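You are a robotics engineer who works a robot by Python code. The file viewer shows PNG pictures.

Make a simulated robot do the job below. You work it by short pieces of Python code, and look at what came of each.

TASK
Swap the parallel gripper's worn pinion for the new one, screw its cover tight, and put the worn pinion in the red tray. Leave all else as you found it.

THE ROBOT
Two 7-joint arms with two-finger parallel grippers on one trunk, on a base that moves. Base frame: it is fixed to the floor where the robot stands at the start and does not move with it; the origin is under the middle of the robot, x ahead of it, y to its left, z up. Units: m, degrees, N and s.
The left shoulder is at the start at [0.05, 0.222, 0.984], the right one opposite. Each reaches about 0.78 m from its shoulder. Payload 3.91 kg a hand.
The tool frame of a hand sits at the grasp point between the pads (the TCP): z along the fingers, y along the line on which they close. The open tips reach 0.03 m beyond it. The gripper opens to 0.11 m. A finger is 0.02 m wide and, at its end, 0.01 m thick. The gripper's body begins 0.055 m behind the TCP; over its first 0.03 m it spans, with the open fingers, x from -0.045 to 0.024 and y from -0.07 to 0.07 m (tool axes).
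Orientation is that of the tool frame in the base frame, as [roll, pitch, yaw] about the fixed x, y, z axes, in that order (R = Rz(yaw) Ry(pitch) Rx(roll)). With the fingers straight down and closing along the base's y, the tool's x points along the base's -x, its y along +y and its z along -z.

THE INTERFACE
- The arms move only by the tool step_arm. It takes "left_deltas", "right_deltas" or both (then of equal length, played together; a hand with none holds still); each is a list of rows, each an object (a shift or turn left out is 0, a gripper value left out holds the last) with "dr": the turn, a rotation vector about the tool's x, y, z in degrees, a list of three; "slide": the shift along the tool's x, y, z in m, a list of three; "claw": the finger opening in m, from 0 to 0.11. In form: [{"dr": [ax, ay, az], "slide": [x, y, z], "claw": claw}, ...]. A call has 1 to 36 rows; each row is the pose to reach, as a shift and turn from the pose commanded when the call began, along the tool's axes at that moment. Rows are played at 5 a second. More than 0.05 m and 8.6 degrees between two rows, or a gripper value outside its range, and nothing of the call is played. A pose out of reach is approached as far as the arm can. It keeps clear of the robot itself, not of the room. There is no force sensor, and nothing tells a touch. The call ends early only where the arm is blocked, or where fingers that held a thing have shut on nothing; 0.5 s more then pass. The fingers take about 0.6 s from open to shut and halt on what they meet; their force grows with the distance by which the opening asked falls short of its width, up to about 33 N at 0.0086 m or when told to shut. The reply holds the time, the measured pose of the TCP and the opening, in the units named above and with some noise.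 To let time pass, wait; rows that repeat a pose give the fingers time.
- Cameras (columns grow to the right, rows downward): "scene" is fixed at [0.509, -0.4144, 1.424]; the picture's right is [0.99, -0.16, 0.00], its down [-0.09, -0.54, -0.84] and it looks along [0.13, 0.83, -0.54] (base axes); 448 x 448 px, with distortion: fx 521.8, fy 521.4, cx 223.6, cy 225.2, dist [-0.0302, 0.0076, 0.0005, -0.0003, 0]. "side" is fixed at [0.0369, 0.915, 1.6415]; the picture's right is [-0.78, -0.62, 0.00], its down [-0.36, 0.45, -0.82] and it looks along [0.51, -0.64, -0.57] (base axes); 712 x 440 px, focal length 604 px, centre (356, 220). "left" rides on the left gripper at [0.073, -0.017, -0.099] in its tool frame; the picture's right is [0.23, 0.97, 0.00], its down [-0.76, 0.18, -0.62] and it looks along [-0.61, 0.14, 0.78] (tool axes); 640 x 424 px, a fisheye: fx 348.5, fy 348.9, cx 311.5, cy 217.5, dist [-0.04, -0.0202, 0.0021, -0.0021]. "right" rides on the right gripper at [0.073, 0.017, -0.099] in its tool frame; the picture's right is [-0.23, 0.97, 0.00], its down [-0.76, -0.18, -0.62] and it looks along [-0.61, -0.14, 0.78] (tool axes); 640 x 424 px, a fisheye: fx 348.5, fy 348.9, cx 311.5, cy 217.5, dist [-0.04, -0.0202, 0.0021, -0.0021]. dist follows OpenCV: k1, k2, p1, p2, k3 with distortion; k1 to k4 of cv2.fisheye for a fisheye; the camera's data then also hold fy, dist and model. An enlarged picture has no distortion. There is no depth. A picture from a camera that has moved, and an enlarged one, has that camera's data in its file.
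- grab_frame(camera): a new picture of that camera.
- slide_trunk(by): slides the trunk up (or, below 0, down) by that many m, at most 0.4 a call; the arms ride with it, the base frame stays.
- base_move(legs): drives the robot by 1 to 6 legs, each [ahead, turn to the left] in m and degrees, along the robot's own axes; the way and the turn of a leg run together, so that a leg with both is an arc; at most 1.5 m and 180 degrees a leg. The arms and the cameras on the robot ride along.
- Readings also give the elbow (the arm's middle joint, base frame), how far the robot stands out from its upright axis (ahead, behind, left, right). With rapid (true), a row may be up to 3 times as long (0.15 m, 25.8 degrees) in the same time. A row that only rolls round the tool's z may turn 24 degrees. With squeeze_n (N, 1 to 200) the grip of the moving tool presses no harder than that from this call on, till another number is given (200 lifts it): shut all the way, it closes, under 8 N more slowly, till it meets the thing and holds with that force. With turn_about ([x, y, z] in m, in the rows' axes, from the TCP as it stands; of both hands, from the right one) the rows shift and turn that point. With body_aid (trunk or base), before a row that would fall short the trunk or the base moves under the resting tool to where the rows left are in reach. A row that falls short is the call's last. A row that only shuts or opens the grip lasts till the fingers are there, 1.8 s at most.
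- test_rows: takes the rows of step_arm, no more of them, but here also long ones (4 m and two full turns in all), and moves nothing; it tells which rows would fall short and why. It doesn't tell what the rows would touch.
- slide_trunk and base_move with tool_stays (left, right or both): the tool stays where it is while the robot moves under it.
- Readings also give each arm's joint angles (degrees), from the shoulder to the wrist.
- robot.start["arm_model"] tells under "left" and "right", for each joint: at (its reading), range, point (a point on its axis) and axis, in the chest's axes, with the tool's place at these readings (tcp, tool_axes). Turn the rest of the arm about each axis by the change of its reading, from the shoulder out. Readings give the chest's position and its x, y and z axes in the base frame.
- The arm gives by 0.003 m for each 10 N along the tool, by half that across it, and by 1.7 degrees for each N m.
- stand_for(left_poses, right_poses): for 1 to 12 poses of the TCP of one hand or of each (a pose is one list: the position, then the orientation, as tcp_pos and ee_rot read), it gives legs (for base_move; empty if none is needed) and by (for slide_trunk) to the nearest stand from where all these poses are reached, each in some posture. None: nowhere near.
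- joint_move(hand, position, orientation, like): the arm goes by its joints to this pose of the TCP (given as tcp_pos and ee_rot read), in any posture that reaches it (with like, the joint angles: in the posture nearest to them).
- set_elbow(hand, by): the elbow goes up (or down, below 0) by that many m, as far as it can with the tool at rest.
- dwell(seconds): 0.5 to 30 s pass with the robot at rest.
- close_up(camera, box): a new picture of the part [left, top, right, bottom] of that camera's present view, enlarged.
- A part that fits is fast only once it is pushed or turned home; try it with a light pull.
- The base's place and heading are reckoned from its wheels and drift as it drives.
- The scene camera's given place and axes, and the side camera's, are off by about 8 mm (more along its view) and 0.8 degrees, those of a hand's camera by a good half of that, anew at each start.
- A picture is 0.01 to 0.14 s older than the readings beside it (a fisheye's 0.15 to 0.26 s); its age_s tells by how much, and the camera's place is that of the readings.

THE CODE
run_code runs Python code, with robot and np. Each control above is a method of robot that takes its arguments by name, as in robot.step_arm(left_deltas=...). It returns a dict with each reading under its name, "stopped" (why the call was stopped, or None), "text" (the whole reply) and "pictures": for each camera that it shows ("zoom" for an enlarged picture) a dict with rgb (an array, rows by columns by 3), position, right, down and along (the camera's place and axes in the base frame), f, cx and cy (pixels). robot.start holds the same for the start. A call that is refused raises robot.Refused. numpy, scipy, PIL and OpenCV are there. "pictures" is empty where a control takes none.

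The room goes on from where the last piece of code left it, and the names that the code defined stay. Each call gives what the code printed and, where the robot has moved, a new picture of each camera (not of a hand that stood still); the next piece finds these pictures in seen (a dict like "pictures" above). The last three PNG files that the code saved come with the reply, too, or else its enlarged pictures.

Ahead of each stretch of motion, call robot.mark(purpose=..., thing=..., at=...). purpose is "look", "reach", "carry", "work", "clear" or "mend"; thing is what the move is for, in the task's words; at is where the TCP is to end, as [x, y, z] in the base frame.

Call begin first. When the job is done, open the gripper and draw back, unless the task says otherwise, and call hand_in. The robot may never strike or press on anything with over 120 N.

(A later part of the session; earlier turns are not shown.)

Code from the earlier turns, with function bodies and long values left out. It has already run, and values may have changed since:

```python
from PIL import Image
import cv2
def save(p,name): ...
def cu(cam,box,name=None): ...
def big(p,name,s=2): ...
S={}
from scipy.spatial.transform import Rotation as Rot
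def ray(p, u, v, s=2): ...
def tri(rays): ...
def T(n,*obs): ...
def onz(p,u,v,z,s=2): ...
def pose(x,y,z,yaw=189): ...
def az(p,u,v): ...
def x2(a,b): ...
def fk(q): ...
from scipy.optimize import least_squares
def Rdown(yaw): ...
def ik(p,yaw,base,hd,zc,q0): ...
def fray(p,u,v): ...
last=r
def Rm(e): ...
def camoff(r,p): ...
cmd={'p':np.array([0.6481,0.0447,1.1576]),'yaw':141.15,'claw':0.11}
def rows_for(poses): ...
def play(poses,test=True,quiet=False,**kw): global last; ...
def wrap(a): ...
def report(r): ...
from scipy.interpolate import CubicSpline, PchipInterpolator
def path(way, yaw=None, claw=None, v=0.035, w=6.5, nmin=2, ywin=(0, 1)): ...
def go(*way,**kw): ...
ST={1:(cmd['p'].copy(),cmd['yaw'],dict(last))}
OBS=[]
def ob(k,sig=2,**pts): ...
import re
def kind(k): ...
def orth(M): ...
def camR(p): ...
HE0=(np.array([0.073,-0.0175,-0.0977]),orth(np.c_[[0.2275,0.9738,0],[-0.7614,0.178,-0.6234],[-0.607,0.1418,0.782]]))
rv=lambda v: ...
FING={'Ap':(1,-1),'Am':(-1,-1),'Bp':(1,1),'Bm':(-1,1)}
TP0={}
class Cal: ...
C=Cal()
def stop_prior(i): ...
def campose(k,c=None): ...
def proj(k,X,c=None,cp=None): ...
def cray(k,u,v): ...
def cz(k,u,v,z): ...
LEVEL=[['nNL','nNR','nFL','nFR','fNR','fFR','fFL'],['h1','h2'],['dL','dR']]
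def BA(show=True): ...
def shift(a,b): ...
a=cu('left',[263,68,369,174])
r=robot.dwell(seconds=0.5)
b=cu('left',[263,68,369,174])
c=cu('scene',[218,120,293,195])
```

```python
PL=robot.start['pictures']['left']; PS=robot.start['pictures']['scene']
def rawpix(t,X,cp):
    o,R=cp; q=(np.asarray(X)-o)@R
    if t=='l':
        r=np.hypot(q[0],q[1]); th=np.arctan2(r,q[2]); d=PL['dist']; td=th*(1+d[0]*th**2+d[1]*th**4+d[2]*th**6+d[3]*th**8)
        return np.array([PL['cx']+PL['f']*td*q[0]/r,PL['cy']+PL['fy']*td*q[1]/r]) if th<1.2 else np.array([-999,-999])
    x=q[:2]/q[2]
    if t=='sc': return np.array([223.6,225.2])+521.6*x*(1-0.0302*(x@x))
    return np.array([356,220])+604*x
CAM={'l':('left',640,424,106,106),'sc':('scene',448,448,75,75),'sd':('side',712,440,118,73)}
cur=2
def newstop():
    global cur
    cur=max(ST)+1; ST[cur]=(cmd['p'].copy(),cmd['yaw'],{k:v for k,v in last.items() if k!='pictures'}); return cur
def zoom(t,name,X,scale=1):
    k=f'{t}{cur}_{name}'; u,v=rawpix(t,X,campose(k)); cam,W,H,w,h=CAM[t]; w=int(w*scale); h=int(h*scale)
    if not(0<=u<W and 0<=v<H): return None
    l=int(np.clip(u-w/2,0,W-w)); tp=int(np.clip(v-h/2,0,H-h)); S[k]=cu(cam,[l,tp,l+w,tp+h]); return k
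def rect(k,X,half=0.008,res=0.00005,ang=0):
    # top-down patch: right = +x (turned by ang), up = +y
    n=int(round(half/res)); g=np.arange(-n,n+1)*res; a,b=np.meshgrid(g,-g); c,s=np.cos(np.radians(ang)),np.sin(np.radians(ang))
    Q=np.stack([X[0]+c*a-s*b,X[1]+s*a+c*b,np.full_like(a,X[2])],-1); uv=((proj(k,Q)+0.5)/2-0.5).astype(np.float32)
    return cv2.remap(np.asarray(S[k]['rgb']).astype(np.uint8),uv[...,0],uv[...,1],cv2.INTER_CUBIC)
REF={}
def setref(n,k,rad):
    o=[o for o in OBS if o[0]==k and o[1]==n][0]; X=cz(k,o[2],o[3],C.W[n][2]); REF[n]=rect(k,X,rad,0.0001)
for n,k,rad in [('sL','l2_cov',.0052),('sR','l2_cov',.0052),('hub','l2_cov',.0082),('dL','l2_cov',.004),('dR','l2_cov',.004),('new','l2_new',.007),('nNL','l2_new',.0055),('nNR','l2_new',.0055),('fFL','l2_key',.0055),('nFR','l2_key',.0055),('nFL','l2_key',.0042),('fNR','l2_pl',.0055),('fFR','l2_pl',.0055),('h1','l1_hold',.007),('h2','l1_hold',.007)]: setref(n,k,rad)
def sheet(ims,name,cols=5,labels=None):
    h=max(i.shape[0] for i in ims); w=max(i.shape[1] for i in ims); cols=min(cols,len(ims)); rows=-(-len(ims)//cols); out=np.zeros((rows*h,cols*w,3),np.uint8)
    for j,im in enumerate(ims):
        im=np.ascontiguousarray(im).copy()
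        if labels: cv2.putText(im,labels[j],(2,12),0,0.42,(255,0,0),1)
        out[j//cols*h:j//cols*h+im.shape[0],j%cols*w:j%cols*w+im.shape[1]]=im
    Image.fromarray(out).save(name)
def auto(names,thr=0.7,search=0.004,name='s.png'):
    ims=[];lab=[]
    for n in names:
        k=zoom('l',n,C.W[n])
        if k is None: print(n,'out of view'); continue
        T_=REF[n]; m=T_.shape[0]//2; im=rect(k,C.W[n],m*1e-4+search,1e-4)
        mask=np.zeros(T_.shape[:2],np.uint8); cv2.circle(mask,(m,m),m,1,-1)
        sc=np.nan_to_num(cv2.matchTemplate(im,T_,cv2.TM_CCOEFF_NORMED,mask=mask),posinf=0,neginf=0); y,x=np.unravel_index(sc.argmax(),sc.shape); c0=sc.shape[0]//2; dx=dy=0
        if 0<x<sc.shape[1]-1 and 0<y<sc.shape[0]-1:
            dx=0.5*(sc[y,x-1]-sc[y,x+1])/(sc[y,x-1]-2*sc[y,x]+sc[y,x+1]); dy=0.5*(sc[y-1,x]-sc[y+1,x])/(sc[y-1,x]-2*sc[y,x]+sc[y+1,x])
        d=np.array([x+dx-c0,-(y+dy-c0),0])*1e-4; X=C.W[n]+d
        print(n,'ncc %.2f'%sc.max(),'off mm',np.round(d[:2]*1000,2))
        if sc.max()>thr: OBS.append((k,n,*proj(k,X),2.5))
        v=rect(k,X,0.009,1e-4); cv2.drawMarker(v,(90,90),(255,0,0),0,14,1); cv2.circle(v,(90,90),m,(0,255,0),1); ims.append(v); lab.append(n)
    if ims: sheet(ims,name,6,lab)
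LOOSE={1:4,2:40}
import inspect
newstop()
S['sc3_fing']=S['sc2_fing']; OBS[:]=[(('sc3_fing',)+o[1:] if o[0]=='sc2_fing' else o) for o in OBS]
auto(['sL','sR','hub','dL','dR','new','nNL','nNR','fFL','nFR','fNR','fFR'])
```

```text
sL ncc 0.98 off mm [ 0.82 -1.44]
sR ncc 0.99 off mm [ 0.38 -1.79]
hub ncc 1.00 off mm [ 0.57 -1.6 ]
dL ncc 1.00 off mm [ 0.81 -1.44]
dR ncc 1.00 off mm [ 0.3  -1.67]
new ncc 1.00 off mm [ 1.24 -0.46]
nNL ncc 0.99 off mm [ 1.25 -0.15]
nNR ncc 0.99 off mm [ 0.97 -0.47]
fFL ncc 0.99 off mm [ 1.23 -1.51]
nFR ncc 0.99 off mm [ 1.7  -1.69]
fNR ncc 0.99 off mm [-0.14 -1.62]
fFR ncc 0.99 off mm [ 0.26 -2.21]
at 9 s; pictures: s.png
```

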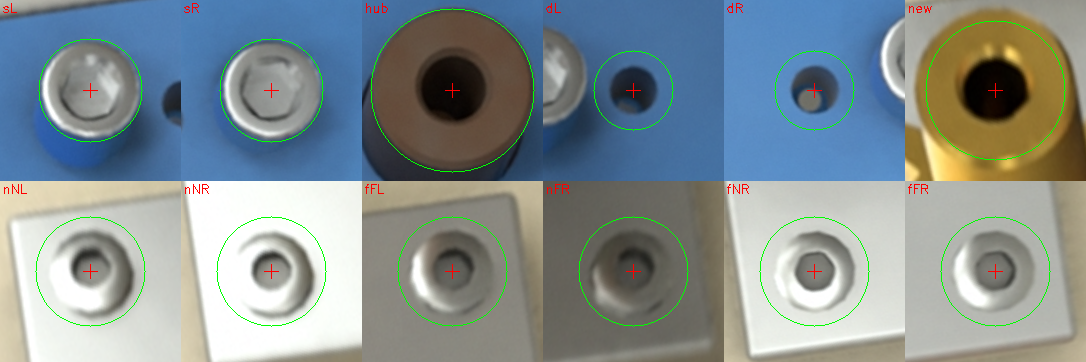

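```python
def BA(show=True):
    names=sorted({o[1] for o in OBS if o[1] not in FING and o[1] not in TP0}); tn=sorted(TP0)
    stops=sorted({kind(o[0])[1] for o in OBS if kind(o[0])[1]})
    X0=np.array([C.W[n] if n in C.W else tri([cray(o[0],o[2],o[3]) for o in OBS if o[1]==n])[0] for n in names])
    F0={'sc':(S['sc_cov']['position'],camR(S['sc_cov'])),'sd':(S['sd_cov']['position'],camR(S['sd_cov']))}
    SP={i:stop_prior(i) for i in stops}
    keys=sorted({o[0] for o in OBS}); KK={k:kind(k) for k in keys}
    intr=np.array([[S[o[0]]['f'],S[o[0]]['cx'],S[o[0]]['cy']] for o in OBS]); UV=np.array([o[2:4] for o in OBS]); SG=np.array([o[4] for o in OBS])[:,None]
    def unpack(x):
        x=x*1e-3; c=Cal(); c.fix={t:(F0[t][0]+x[6*j:6*j+3],rv(x[6*j+3:6*j+6])@F0[t][1]) for j,t in enumerate(['sc','sd'])}
        c.he=(HE0[0]+x[12:15],rv(x[15:18])@HE0[1]); c.fg=np.array([0.01,0.0006,0.03,0,0])+x[18:23]; j=23
        xs=x[j:j+6*len(stops)].reshape(-1,6); Rs=rv(xs[:,3:]); j+=xs.size
        c.tool={i:(SP[i][0]+xs[a,:3],Rs[a]@SP[i][1]) for a,i in enumerate(stops)}
        c.W={n:X0[a]+x[j+3*a:j+3*a+3] for a,n in enumerate(names)}; j+=3*len(names)
        c.TP={n:TP0[n]+x[j+3*a:j+3*a+3] for a,n in enumerate(tn)}
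        return c
    sig=np.r_[[15]*3,[16]*3,[15]*3,[16]*3,[4]*3,[8]*3,0.5,0.3,0.5,0.2,0.2,np.ravel([np.array([.3,.3,.3,1.4,1.4,1.6])*LOOSE.get(i,1) for i in stops])]
    def res(x):
        c=unpack(x); cps={}
        for k in keys:
            if KK[k] not in cps: cps[KK[k]]=campose(k,c)
        Q=[]
        for k,n,u,v,s in OBS:
            if n in FING:
                i=KK[k][1]; a,b=FING[n]; p,R=c.tool[i]
                X=p+R@np.array([a*c.fg[0]+c.fg[3],b*(ST[i][2]['left_finger_gap']/2+c.fg[1])+c.fg[4],c.fg[2]])
            elif n in c.TP: p,R=c.tool[KK[k][1]]; X=p+R@c.TP[n]
            else: X=c.W[n]
            o,R=cps[KK[k]]; Q.append((X-o)@R)
        Q=np.array(Q); out=((Q[:,:2]/Q[:,2:]*intr[:,:1]+intr[:,1:]+0.5)*2-0.5-UV)/SG
        lv=[]
        for g in LEVEL:
            z=np.array([c.W[n][2] for n in g]); lv+=list((z-z.mean())/1e-4)
        return np.r_[np.ravel(out),lv,x[:len(sig)]/sig]
    s=least_squares(res,np.zeros(len(sig)+3*len(names)+3*len(tn)),max_nfev=30)
    C.__dict__.update(unpack(s.x).__dict__); cov=np.sqrt(np.diag(np.linalg.pinv(s.jac.T@s.jac)))
    e=s.fun[:2*len(OBS)].reshape(-1,2); print('rms',np.sqrt((e**2).mean()))
    for o,ee in zip(OBS,e):
        if np.linalg.norm(ee)>2: print('  big',o[:2],ee*o[4])
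    print('he',C.he[0],np.round(s.x[15:18],1),'+-',np.round(cov[12:18],1),'fg',C.fg)
    for a,i in enumerate(stops):
        if show or i==stops[-1]: print('stop',i,np.round(s.x[23+6*a:29+6*a],1),'vs cmd',np.round((C.tool[i][0]-ST[i][0])*1000,1),np.round(np.degrees(Rot.from_matrix(C.tool[i][1]@Rdown(ST[i][1]).T).as_rotvec()),2))
    if show:
        print('fix',np.round(s.x[:12],1))
        for a,n in enumerate(names): print(n,C.W[n],np.round(cov[len(sig)+3*a:len(sig)+3*a+3],1))
    for n in tn: print(n,C.TP[n])
BA()
X=C.W['five']-[0,0,0.002]
ims=[rect(k,X,0.045,0.0002) for k in ['sc_key','sd_key6','l1_key']]
for im in ims: cv2.drawMarker(im,(225,225),(255,0,0),0,30,1)
sheet(ims,'s.png')
```

```text
rms 0.2618143775805615
he [ 0.0775 -0.0209 -0.1003] [ 0.2 -3.1  8.2] +- [0.4 0.4 0.7 2.2 2.5 1.8] fg [0.0097 0.0007 0.03   0.     0.    ]
stop 1 [ 0.2  0.7  0.8  0.6 -0.9  0.2] vs cmd [0.2 0.7 0.8] [ 0.04 -0.05  0.06]
stop 2 [ -0.5  -3.1   0.7   0.8  -0.3 -51.8] vs cmd [ 0.9 -1.3  2.1] [-0.08 -0.18 -2.77]
stop 3 [-0.  -0.  -0.1  0.1 -0.1  0.2] vs cmd [1.4 1.8 1.3] [-0.11 -0.17  0.21]
fix [ -0.3 -18.    1.2  -7.7  -9.6  -9.    9.3  -3.    5.   -2.3  -0.9 -14.5]
dL [0.6985 0.3168 0.9057] [0.6 0.9 1.3]
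dR [0.6877 0.2464 0.9057] [0.6 0.6 1.3]
fFL [0.7283 0.3647 0.8665] [0.8 1.2 1.5]
fFR [0.7511 0.2122 0.8665] [0.8 0.7 1.5]
fNR [0.6578 0.1985 0.8665] [0.6 0.6 1.5]
five [0.7211 0.4477 0.9813] [0.9 1.5 1.1]
h1 [0.7201 0.0984 0.8714] [0.7 0.7 1.5]
h2 [0.726  0.0589 0.8714] [0.8 0.8 1.5]
hub [0.693  0.2814 0.9143] [0.6 0.7 1.3]
kh [0.7212 0.4479 0.9093] [0.9 1.5 1.3]
nFL [0.7466 0.4813 0.8665] [1.1 1.7 1.5]
nFR [0.7552 0.4229 0.8665] [1.  1.4 1.5]
nNL [0.5642 0.4543 0.8665] [0.9 1.5 1.5]
nNR [0.5729 0.3959 0.8665] [0.8 1.3 1.5]
new [0.5954 0.4287 0.8955] [0.8 1.4 1.4]
sL [0.6881 0.3152 0.9114] [0.6 0.9 1.3]
sR [0.698  0.2479 0.9115] [0.6 0.7 1.2]
at 9 s; pictures: s.png
```

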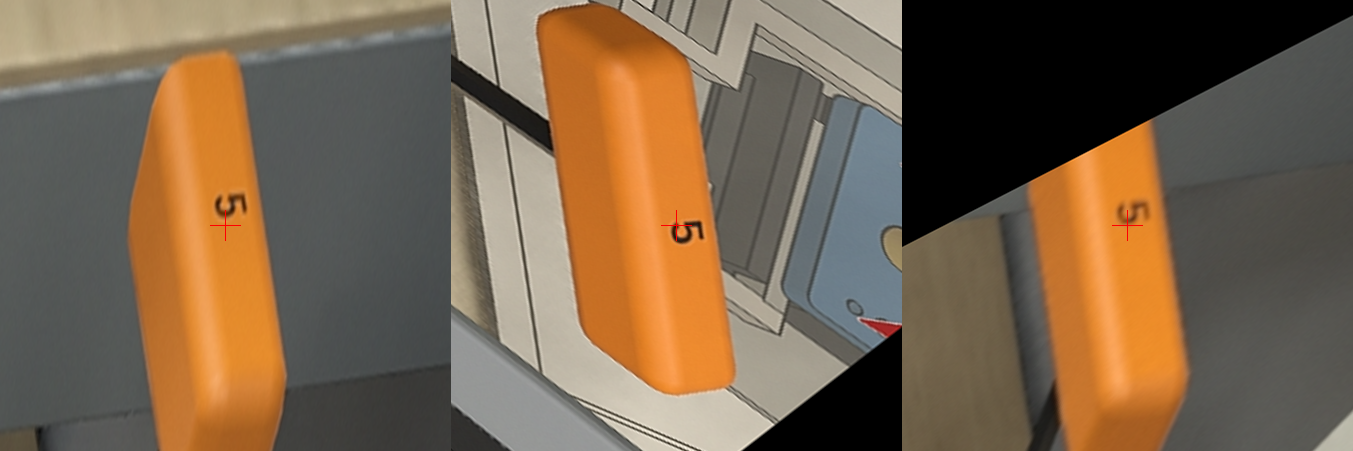

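```python
def path(way,yaw=None,claw=None,v=0.04,w=8.0,nmin=2,ywin=(0,1),hold=0,start=None):
    p0,y0=(cmd['p'],cmd['yaw']) if start is None else (np.array(start[0],float),start[1])
    pts=np.array([p0]+[np.array(x,float) for x in way]); yaw=y0 if yaw is None else yaw
    d=np.r_[0,np.cumsum(np.maximum(np.linalg.norm(np.diff(pts,axis=0),axis=1),1e-6)**0.7)]; d/=d[-1]
    f=PchipInterpolator(d,pts)
    for n in range(nmin,37):
        t=np.arange(0,n+1)/n; s=0.3*t+0.7*(0.5-0.5*np.cos(np.pi*t))
        ps=f(s); sy=np.clip((t-ywin[0])/(ywin[1]-ywin[0]),0,1); sy=0.7*sy+0.3*(0.5-0.5*np.cos(np.pi*sy)); ys=y0+(yaw-y0)*sy
        if np.linalg.norm(np.diff(ps,axis=0),axis=1).max()<=v and np.abs(np.diff(ys)).max()<=w: break
    return [(ps[i],ys[i],claw) for i in range(1,n+1)]+[(ps[-1],ys[-1],claw)]*hold
off=np.array([0.0014,0.0017,0.0014])
robot.mark(purpose='reach',thing='hex key',at=[0.721,0.448,0.96])
r=go(np.array([0.7211,0.4478,1.025])-off,yaw=278.3,claw=0.04,hold=1)
newstop()
auto(['new','nNL','nNR','nFR','nFL'])
k=zoom('l','key',C.W['five'],1.6); big(S[k],'a.png')
k=zoom('sc','fing',C.W['five']+[0,0,0.02]); big(S[k],'b.png')
k=zoom('sd','fing',C.W['five']+[0,0,0.02])
```

```text
t 11.2 cmd [0.7197 0.4461 1.0236] 278.3 err mm [-0.5 -0.1 -0.2] rot [ 0.  -0.1  0. ] gap 0.0396 q [32.0, 115.8, -48.1, 57.5, 115.3, -91.0, 88.0] elb [0.441, 0.38, 1.1972] chz 1.0934
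new ncc 0.80 off mm [ 0.08 -0.98]
nNL ncc 0.55 off mm [-0.17 -1.42]
nNR ncc 0.52 off mm [-1.81 -2.61]
nFR ncc 0.79 off mm [ 0.2  -1.03]
nFL ncc 0.71 off mm [-0.33 -0.47]
at 11 s; pictures: scene, left, side, s.png, a.png, b.png
```

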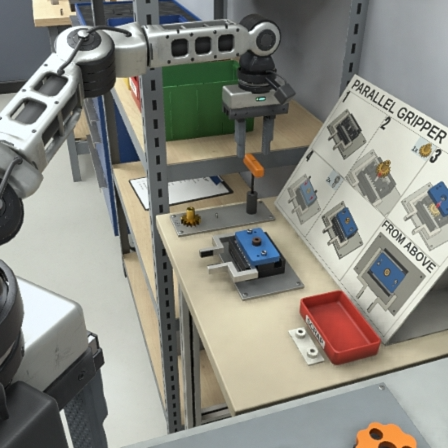

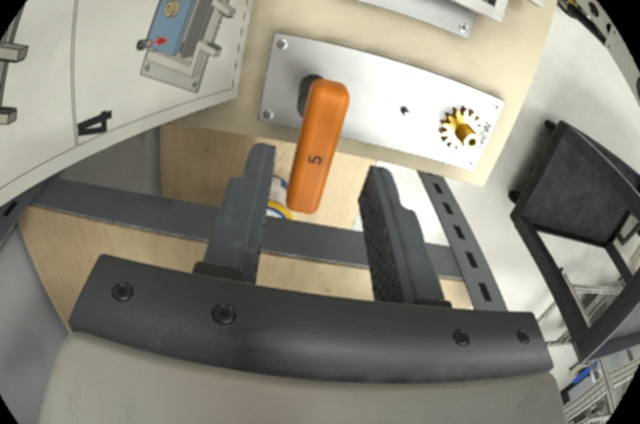

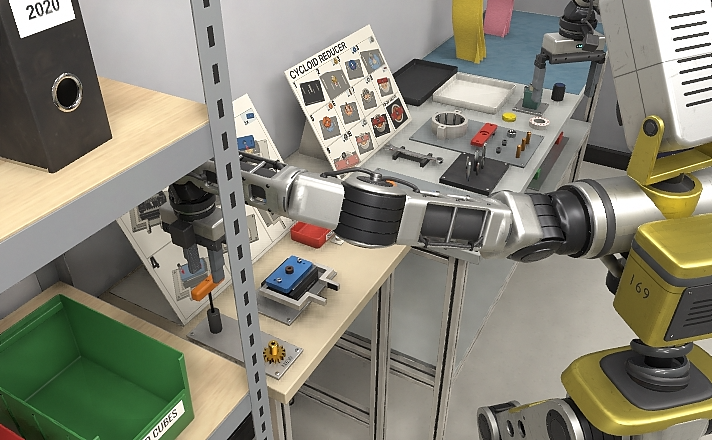

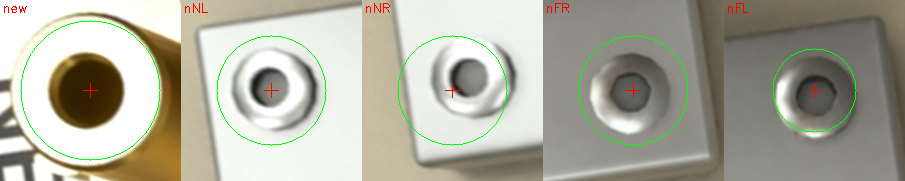

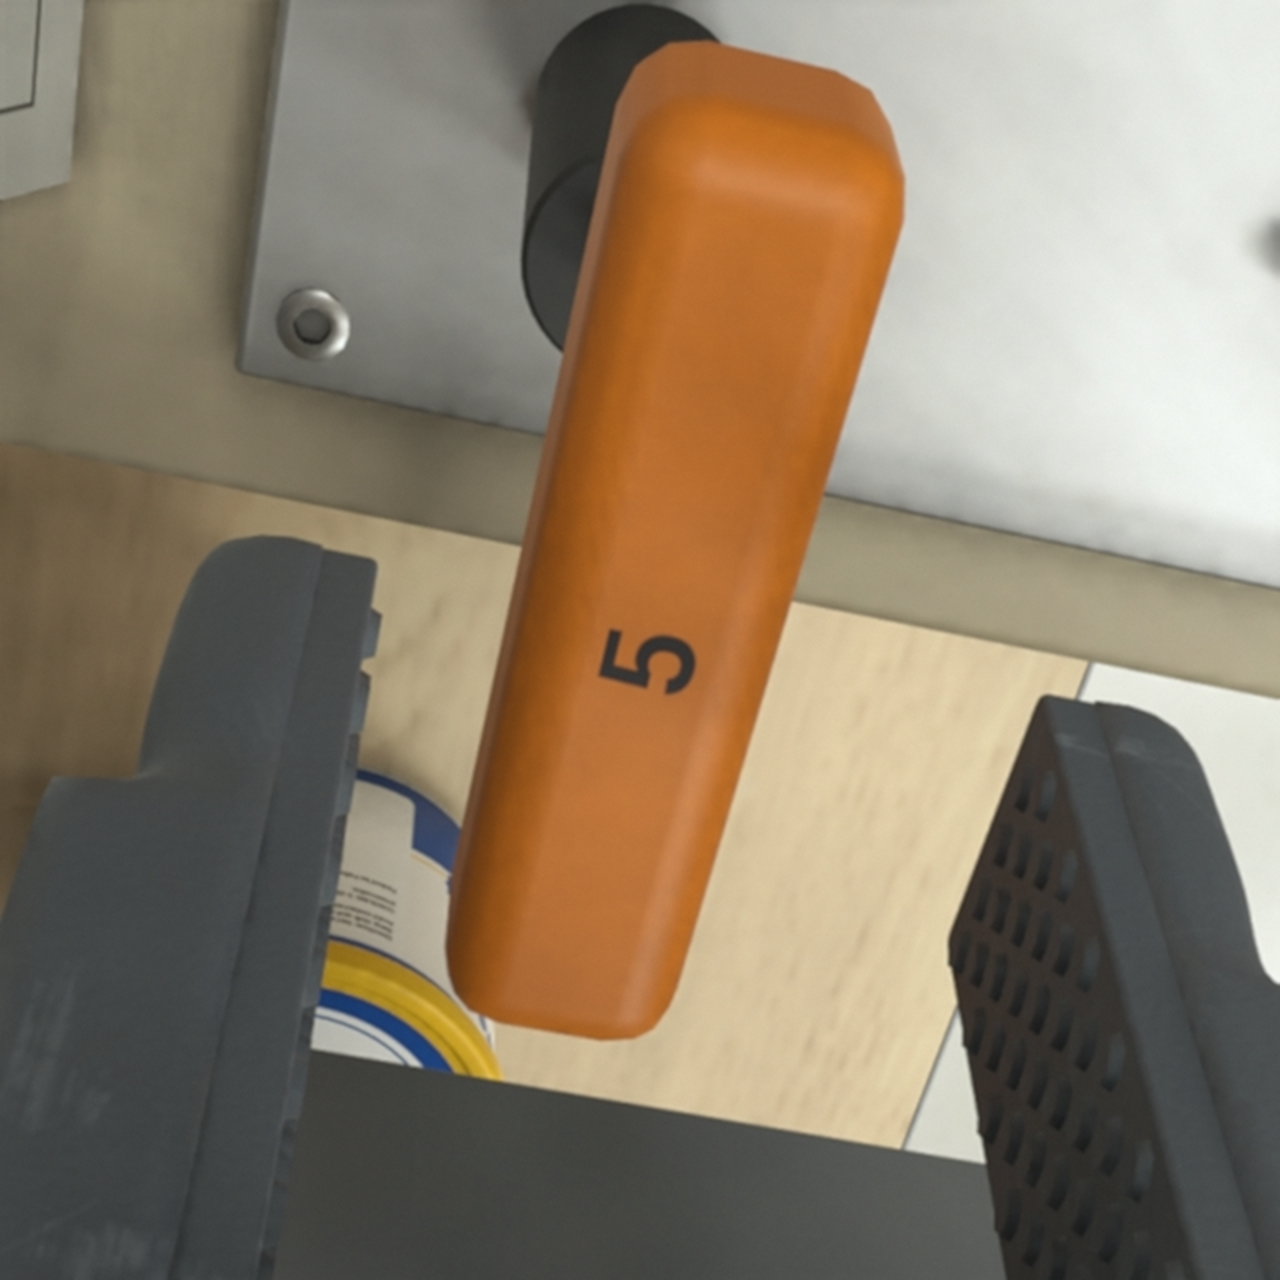

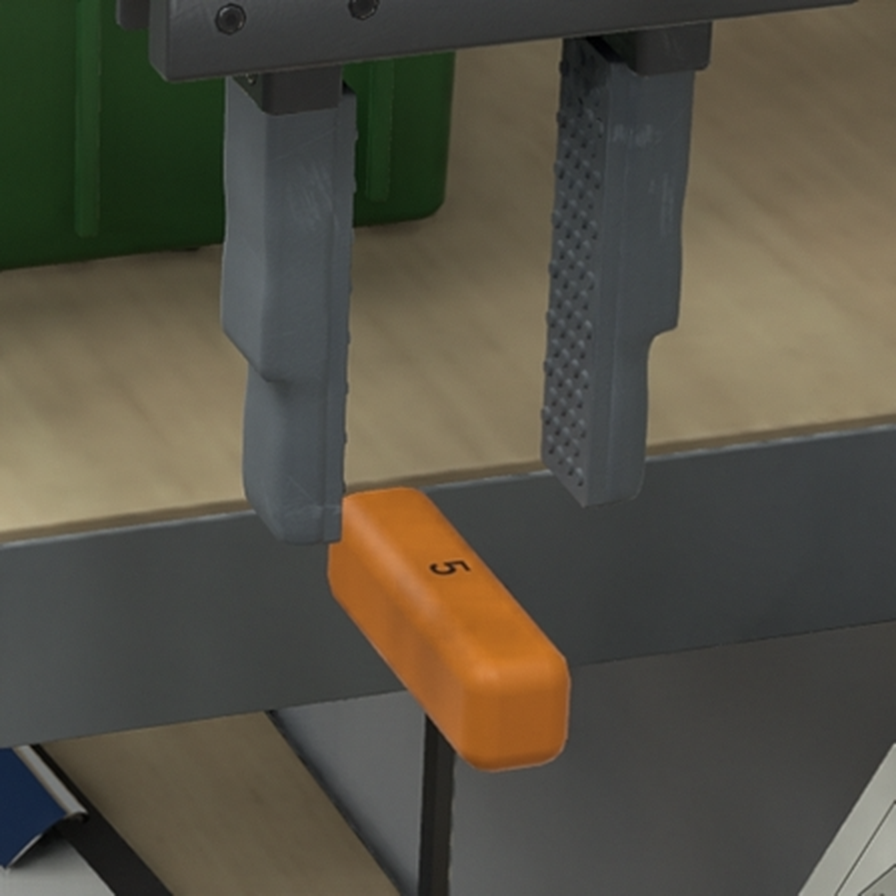

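```python
OBS[:]=[o for o in OBS if kind(o[0])[1]!=4]
def obxy(n,dx,dy,sig=3): 
    k=f'l{cur}_{n}'; OBS.append((k,n,*proj(k,C.W[n]+[dx*1e-3,dy*1e-3,0]),sig))
obxy('new',0.08-0.3,-0.98-0.1);obxy('nNL',-0.17-0.1,-1.42+0.3);obxy('nNR',-1.81+1.7,-2.61+1.2);obxy('nFR',0.2-0.3,-1.03-0.2);obxy('nFL',-0.33+0.2,-0.47-0.6)
ob('l4_key',3,five=(648,662),Ap=(379,559),Bp=(1040,693),Bm=(947,946))
ob('sc4_fing',2,Bp=(342,541),Ap=(585,508),Am=(540,456))
BA()
im=rect('l4_key',C.W['five']-[0,0,0.003],0.04,0.0001,8.5); cv2.drawMarker(im,(400,400),(255,0,0),0,30,1); cv2.rectangle(im,(320,50),(480,750),(0,255,0),1); sheet([im],'s.png')
```

```text
rms 0.3205862020196425
he [ 0.0773 -0.0207 -0.1001] [ 1.4 -2.1  8.8] +- [0.4 0.3 0.6 1.6 1.8 1.4] fg [ 0.0097  0.0007  0.03    0.     -0.    ]
stop 1 [ 0.1  0.9  0.7 -0.3 -2.3  0.3] vs cmd [0.1 0.9 0.7] [-0.01 -0.13  0.06]
stop 2 [ -0.6  -3.5   0.5   1.2  -0.5 -51.6] vs cmd [ 0.8 -1.7  1.9] [-0.05 -0.19 -2.76]
stop 3 [-0.1 -0.3 -0.2 -0.1  0.1  0.4] vs cmd [1.3 1.5 1.2] [-0.12 -0.16  0.22]
stop 4 [ 0.   0.2  0.2  0.3 -0.4 -0.1] vs cmd [-0.5  0.1 -0. ] [-0.08 -0.04 -0.01]
fix [ -0.5 -16.8   1.5  -9.2  -9.5  -9.6  10.4  -4.2   3.8  -2.6  -0.8 -14.6]
dL [0.6985 0.3161 0.9056] [0.4 0.4 0.7]
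dR [0.6877 0.2458 0.9056] [0.4 0.4 0.7]
fFL [0.7283 0.364  0.8663] [0.4 0.5 0.8]
fFR [0.751  0.2117 0.8663] [0.5 0.5 0.8]
fNR [0.6578 0.198  0.8663] [0.4 0.5 0.8]
five [0.7211 0.4468 0.9809] [0.4 0.5 0.7]
h1 [0.72   0.098  0.8714] [0.6 0.6 0.9]
h2 [0.7259 0.0586 0.8714] [0.6 0.7 0.9]
hub [0.693  0.2808 0.9142] [0.4 0.4 0.8]
kh [0.7212 0.447  0.909 ] [0.4 0.6 0.8]
nFL [0.7467 0.4804 0.8663] [0.5 0.6 0.8]
nFR [0.7552 0.422  0.8663] [0.5 0.5 0.8]
nNL [0.5645 0.4534 0.8663] [0.5 0.6 0.8]
nNR [0.5731 0.3951 0.8663] [0.5 0.5 0.8]
new [0.5956 0.4279 0.8953] [0.4 0.5 0.8]
sL [0.6881 0.3145 0.9113] [0.4 0.4 0.8]
sR [0.698  0.2474 0.9114] [0.4 0.4 0.7]
at 11 s; pictures: s.png
```

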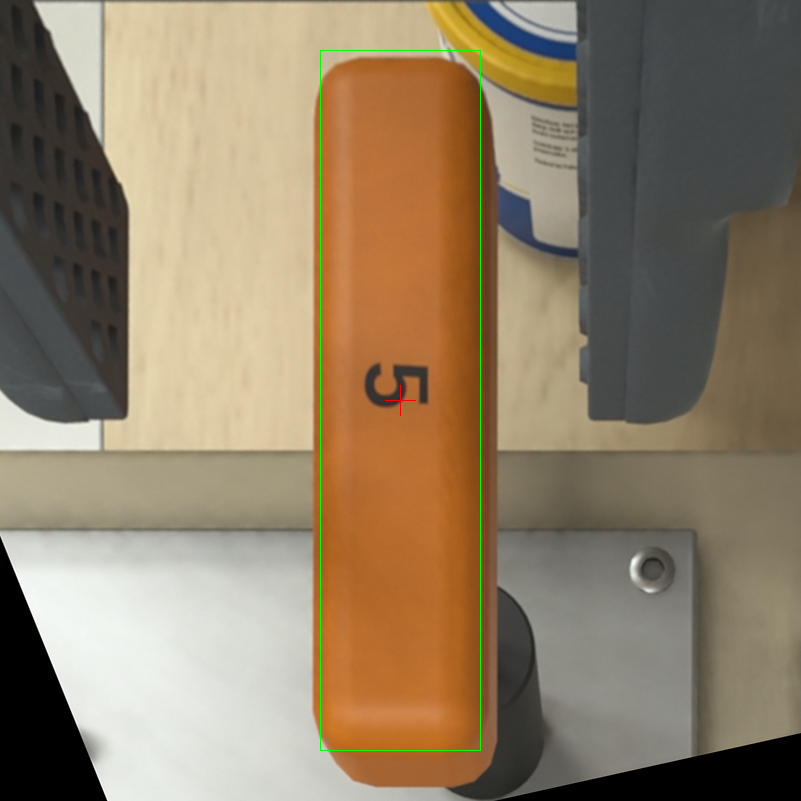

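```python
def tcp(): return np.array(last['left_tcp_pos'])
def err(): return tcp()-cmd['p']
KEYP=np.array([0.7211,0.4467,0.960])
e=err()
r=go(KEYP-e,yaw=278.5,claw=0.028,v=0.02)
print(tcp()-KEYP)
```

```text
t 12.6 cmd [0.7216 0.4468 0.9602] 278.5 err mm [-0.8 -1.3  0.1] rot [ 0.  -0.1 -0.2] gap 0.0279 q [37.1, 113.1, -59.4, 61.4, 115.9, -82.2, 89.2] elb [0.4407, 0.3854, 1.1821] chz 1.0934
[-0.0003 -0.0012  0.0003]
at 13 s; pictures: scene, left, side
```

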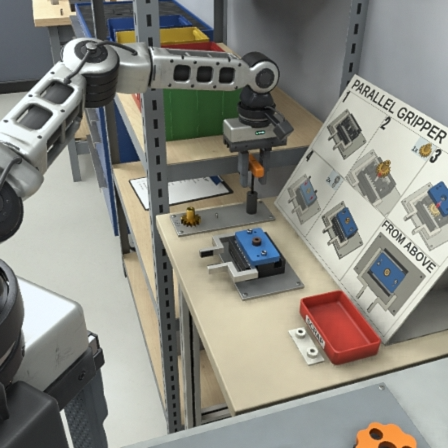

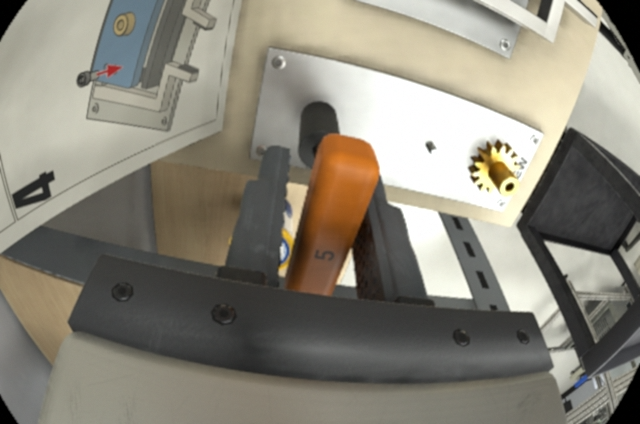

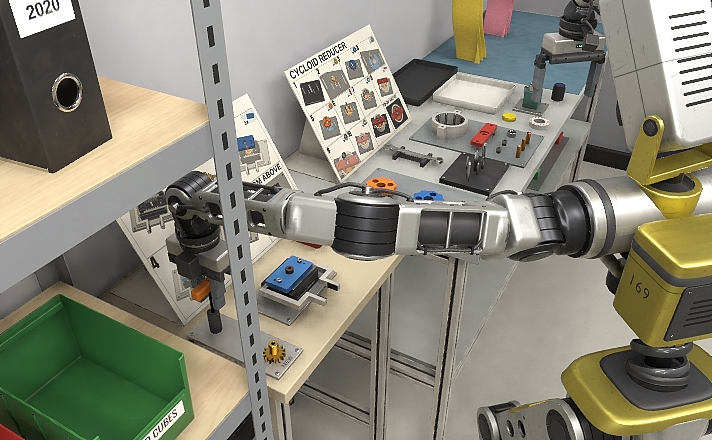

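```python
RAD=dict(sL=.0052,sR=.0052,hub=.0082,dL=.004,dR=.004,new=.007,nNL=.0055,nNR=.0055,fFL=.0055,nFR=.0055,nFL=.0048,fNR=.0055,fFR=.0055,fNL=.0055,h1=.007,h2=.007,five=.0042)
def match(k,n,X0,search):
    best=None; m=int(round(RAD[n]/1e-4)); im=rect(k,X0,m*1e-4+search,1e-4)
    mask=np.zeros((2*m+1,2*m+1),np.uint8); cv2.circle(mask,(m,m),m,1,-1)
    for o in OBS:
        if o[1]!=n or o[0][0]!='l' or kind(o[0])[1]==kind(k)[1]: continue
        T_=rect(o[0],cz(o[0],o[2],o[3],C.W[n][2]),m*1e-4,1e-4)
        sc=np.nan_to_num(cv2.matchTemplate(im,T_,cv2.TM_CCOEFF_NORMED,mask=mask),posinf=0,neginf=0); y,x=np.unravel_index(sc.argmax(),sc.shape); c0=sc.shape[0]//2; dx=dy=0
        if 0<x<sc.shape[1]-1 and 0<y<sc.shape[0]-1:
            dx=0.5*(sc[y,x-1]-sc[y,x+1])/(sc[y,x-1]-2*sc[y,x]+sc[y,x+1]); dy=0.5*(sc[y-1,x]-sc[y+1,x])/(sc[y-1,x]-2*sc[y,x]+sc[y+1,x])
        if best is None or sc.max()>best[0]: best=(sc.max(),np.array([x+dx-c0,-(y+dy-c0),0])*1e-4)
    return best
def auto(names,thr=0.8,search=0.003,name='s.png',add=True):
    ims=[];lab=[];got=[]
    for n in names:
        k=zoom('l',n,C.W[n])
        if k is None: print(n,'out of view'); continue
        q,d=match(k,n,C.W[n],search); X=C.W[n]+d
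        print(n,'ncc %.2f'%q,np.round(d[:2]*1000,2),end='; ')
        if q>thr: got.append((k,n,*proj(k,X),3))
        v=rect(k,X,0.009,1e-4); cv2.drawMarker(v,(90,90),(255,0,0),0,14,1); cv2.circle(v,(90,90),int(RAD[n]*1e4),(0,255,0),1); ims.append(v); lab.append(n)
    print()
    if ims and name: sheet(ims,name,6,lab)
    if add: OBS.extend(got)
    return got
def locate(got):
    p0,R0=stop_prior(cur)
    def f(x):
        p=p0+x[:3]*1e-3; R=rv(x[3:]*1e-3)@R0; cp=(p+R@C.he[0],R@C.he[1])
        return np.r_[np.ravel([(proj(k,C.W[n],cp=cp)-(u,v))/s for k,n,u,v,s in got]),x/[1,1,1,1.5,1.5,2]]
    s=least_squares(f,np.zeros(6)); C.tool[cur]=(p0+s.x[:3]*1e-3,rv(s.x[3:]*1e-3)@R0)
    print('seen - read: mm',np.round(s.x[:3],2),'deg',np.round(np.degrees(s.x[3:]*1e-3),2),'rms',np.round(np.sqrt((s.fun[:-6]**2).mean()),2),'tcp',C.tool[cur][0])
    return C.tool[cur]
newstop()
g=auto(['new','nNL','nNR','nFR','five']); locate(g)
```

```text
new ncc 0.94 [-0.5  -1.67]; nNL ncc 0.95 [-0.31 -1.89]; nNR ncc 0.94 [-0.33 -1.78]; nFR ncc 0.96 [-1.28 -1.71]; five ncc 0.96 [-0.92 -2.14]; 
seen - read: mm [1.23 1.44 0.78] deg [ 0.03  0.01 -0.01] rms 0.3 tcp [0.722  0.4469 0.9611]
at 13 s; pictures: s.png
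```

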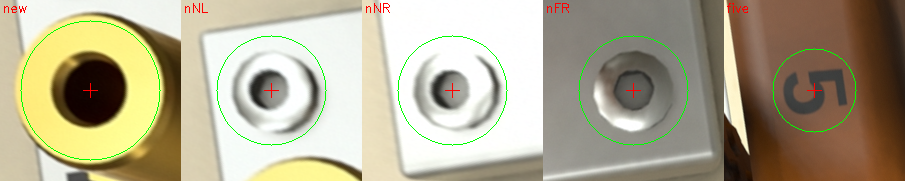

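```python
def stop_prior(i):
    return ST[i][0].copy(),Rdown(ST[i][1])
LOOSE={1:4,2:40,3:1,4:1,5:3}
BA(); 
for i in ST:
    r=ST[i][2]; a,R,_=fk(r['left_joint angles']); Rc=np.array(r['chest axes']).T; 
    k=[k for k in S if k.startswith(f'l{i}_')][0]; Rt=camR(S[k])@HE0[1].T
    print(i,'read',np.round((r['left_tcp_pos']-ST[i][0])*1e3,1),'fk',np.round((Rc@a+r['chest position']-ST[i][0])*1e3,1),'pic',np.round((S[k]['position']-Rt@HE0[0]-ST[i][0])*1e3,1),np.round(np.degrees(Rot.from_matrix(Rt@Rdown(ST[i][1]).T).as_rotvec()),2),np.round(np.degrees(Rot.from_matrix(Rm(r['left_ee_rot'])@Rdown(ST[i][1]).T).as_rotvec()),2))
```

```text
rms 0.3138593493463869
he [ 0.0777 -0.0205 -0.1002] [ 2.7 -4.9  9.8] +- [0.4 0.3 0.6 1.6 1.8 1.4] fg [ 0.0097  0.0007  0.03   -0.0001 -0.    ]
stop 1 [-1.5 -0.8 -0.3  5.2 -0.8 -0.9] vs cmd [-1.5 -0.8 -0.3] [ 0.3  -0.05 -0.05]
stop 2 [ -0.2  -2.9   1.1   1.1  -1.4 -50.5] vs cmd [-0.2 -2.9  1.1] [ 0.06 -0.08 -2.89]
stop 3 [ 0.3  0.2  0.3  0.5 -1.1  1.3] vs cmd [0.3 0.2 0.3] [ 0.03 -0.06  0.08]
stop 4 [-0.3 -0.1 -0.3 -0.4 -0.1 -0.9] vs cmd [-0.3 -0.1 -0.3] [-0.03 -0.01 -0.05]
stop 5 [ 0.7  0.1  0.4  0.1  0.6 -4.7] vs cmd [0.7 0.1 0.4] [ 0.01  0.04 -0.27]
fix [ -4.4 -20.1   0.   -6.7 -10.  -13.    8.3  -1.4   8.   -0.   -0.7 -17.5]
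dL [0.698  0.3159 0.9043] [0.4 0.4 0.7]
dR [0.6868 0.2453 0.9043] [0.4 0.4 0.7]
fFL [0.7281 0.364  0.8651] [0.4 0.5 0.8]
fFR [0.7502 0.2109 0.8651] [0.5 0.4 0.8]
fNR [0.6567 0.1976 0.8651] [0.4 0.4 0.8]
five [0.7212 0.4469 0.9803] [0.4 0.5 0.7]
h1 [0.7188 0.0971 0.8697] [0.6 0.6 0.9]
h2 [0.7245 0.0575 0.8697] [0.6 0.7 0.9]
hub [0.6923 0.2804 0.913 ] [0.4 0.4 0.7]
kh [0.7213 0.4473 0.9081] [0.4 0.6 0.8]
nFL [0.747  0.4812 0.8651] [0.5 0.6 0.8]
nFR [0.7554 0.4223 0.8651] [0.4 0.5 0.8]
nNL [0.5639 0.4543 0.8651] [0.5 0.5 0.8]
nNR [0.5725 0.3957 0.8651] [0.4 0.5 0.8]
new [0.5951 0.4285 0.8942] [0.4 0.5 0.7]
sL [0.6876 0.3143 0.9101] [0.3 0.4 0.7]
sR [0.6972 0.2468 0.9101] [0.4 0.4 0.7]
1 read [0. 0. 0.] fk [-0.5 -0.6  0. ] pic [ 0.5 -0.2  0.4] [-0.02 -0.04 -0.02] [ 0.   -0.    0.05]
2 read [1.4 1.8 1.4] fk [1.  0.6 0.2] pic [0.6 1.9 0.7] [-0.07 -0.16  0.3 ] [-0.11 -0.16  0.2 ]
3 read [1.4 1.8 1.4] fk [1.  0.6 0.2] pic [0.6 1.5 0.8] [-0.02 -0.17  0.19] [-0.11 -0.16  0.2 ]
4 read [-0.5 -0.1 -0.2] fk [-0.6 -0.  -1.1] pic [ 0.7 -0.4  0. ] [-0.12 -0.05  0.02] [-0.1  -0.01  0.  ]
5 read [-0.8 -1.3  0.1] fk [-0.4 -0.7 -0.5] pic [-0.1 -2.  -1. ] [-0.27 -0.15 -0.26] [-0.1  -0.01 -0.2 ]
at 13 s; pictures: none, as the robot has not moved
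```

```python
def stop_prior(i):
    r=ST[i][2]; Rc=Rdown(ST[i][1]); d=Rot.from_matrix(Rm(r['left_ee_rot'])@Rc.T).as_rotvec()
    return (ST[i][0]+np.array(r['left_tcp_pos']))/2,rv(d/2)@Rc
class LD(dict):
    def get(s,k,d=None): return dict.get(s,k,np.array([1.6,1.6,1.6,1.2,1.2,1.2]))
LOOSE=LD({1:4,2:40,5:3})
p=cmd['p']+[-0.0008,-0.0001,0]
r=play([(p,278.5,0.028),(p,278.5,0.0)])
robot.mark(purpose='carry',thing='hex key',at=[0.688,0.314,1.005])
r=go(p+[0,0,0.056],v=0.016,hold=1)
newstop()
X=np.array([0.7212,0.447,0.945])
k=zoom('sc','tip',X); big(S[k],'a.png')
k=zoom('sd','tip',X); big(S[k],'b.png')
k=zoom('l','tip',X-[0,0,0.02]); big(S[k],'c.png')
```

```text
t 13.2 cmd [0.7208 0.4467 0.9602] 278.5 err mm [ 0.  -0.5  0. ] rot [ 0.  -0.1 -0.2] gap 0.0169 q [37.3, 113.4, -59.7, 61.7, 116.0, -82.1, 89.2] elb [0.4419, 0.3801, 1.1816] chz 1.0934
t 14.7 cmd [0.7208 0.4467 1.0162] 278.5 err mm [ 0.  -0.6 -0.3] rot [ 0.  -0.1 -0.2] gap 0.017 q [33.6, 115.0, -49.0, 57.9, 114.2, -90.7, 88.4] elb [0.4392, 0.3768, 1.1931] chz 1.0934
at 15 s; pictures: scene, left, side, a.png, b.png, c.png
```

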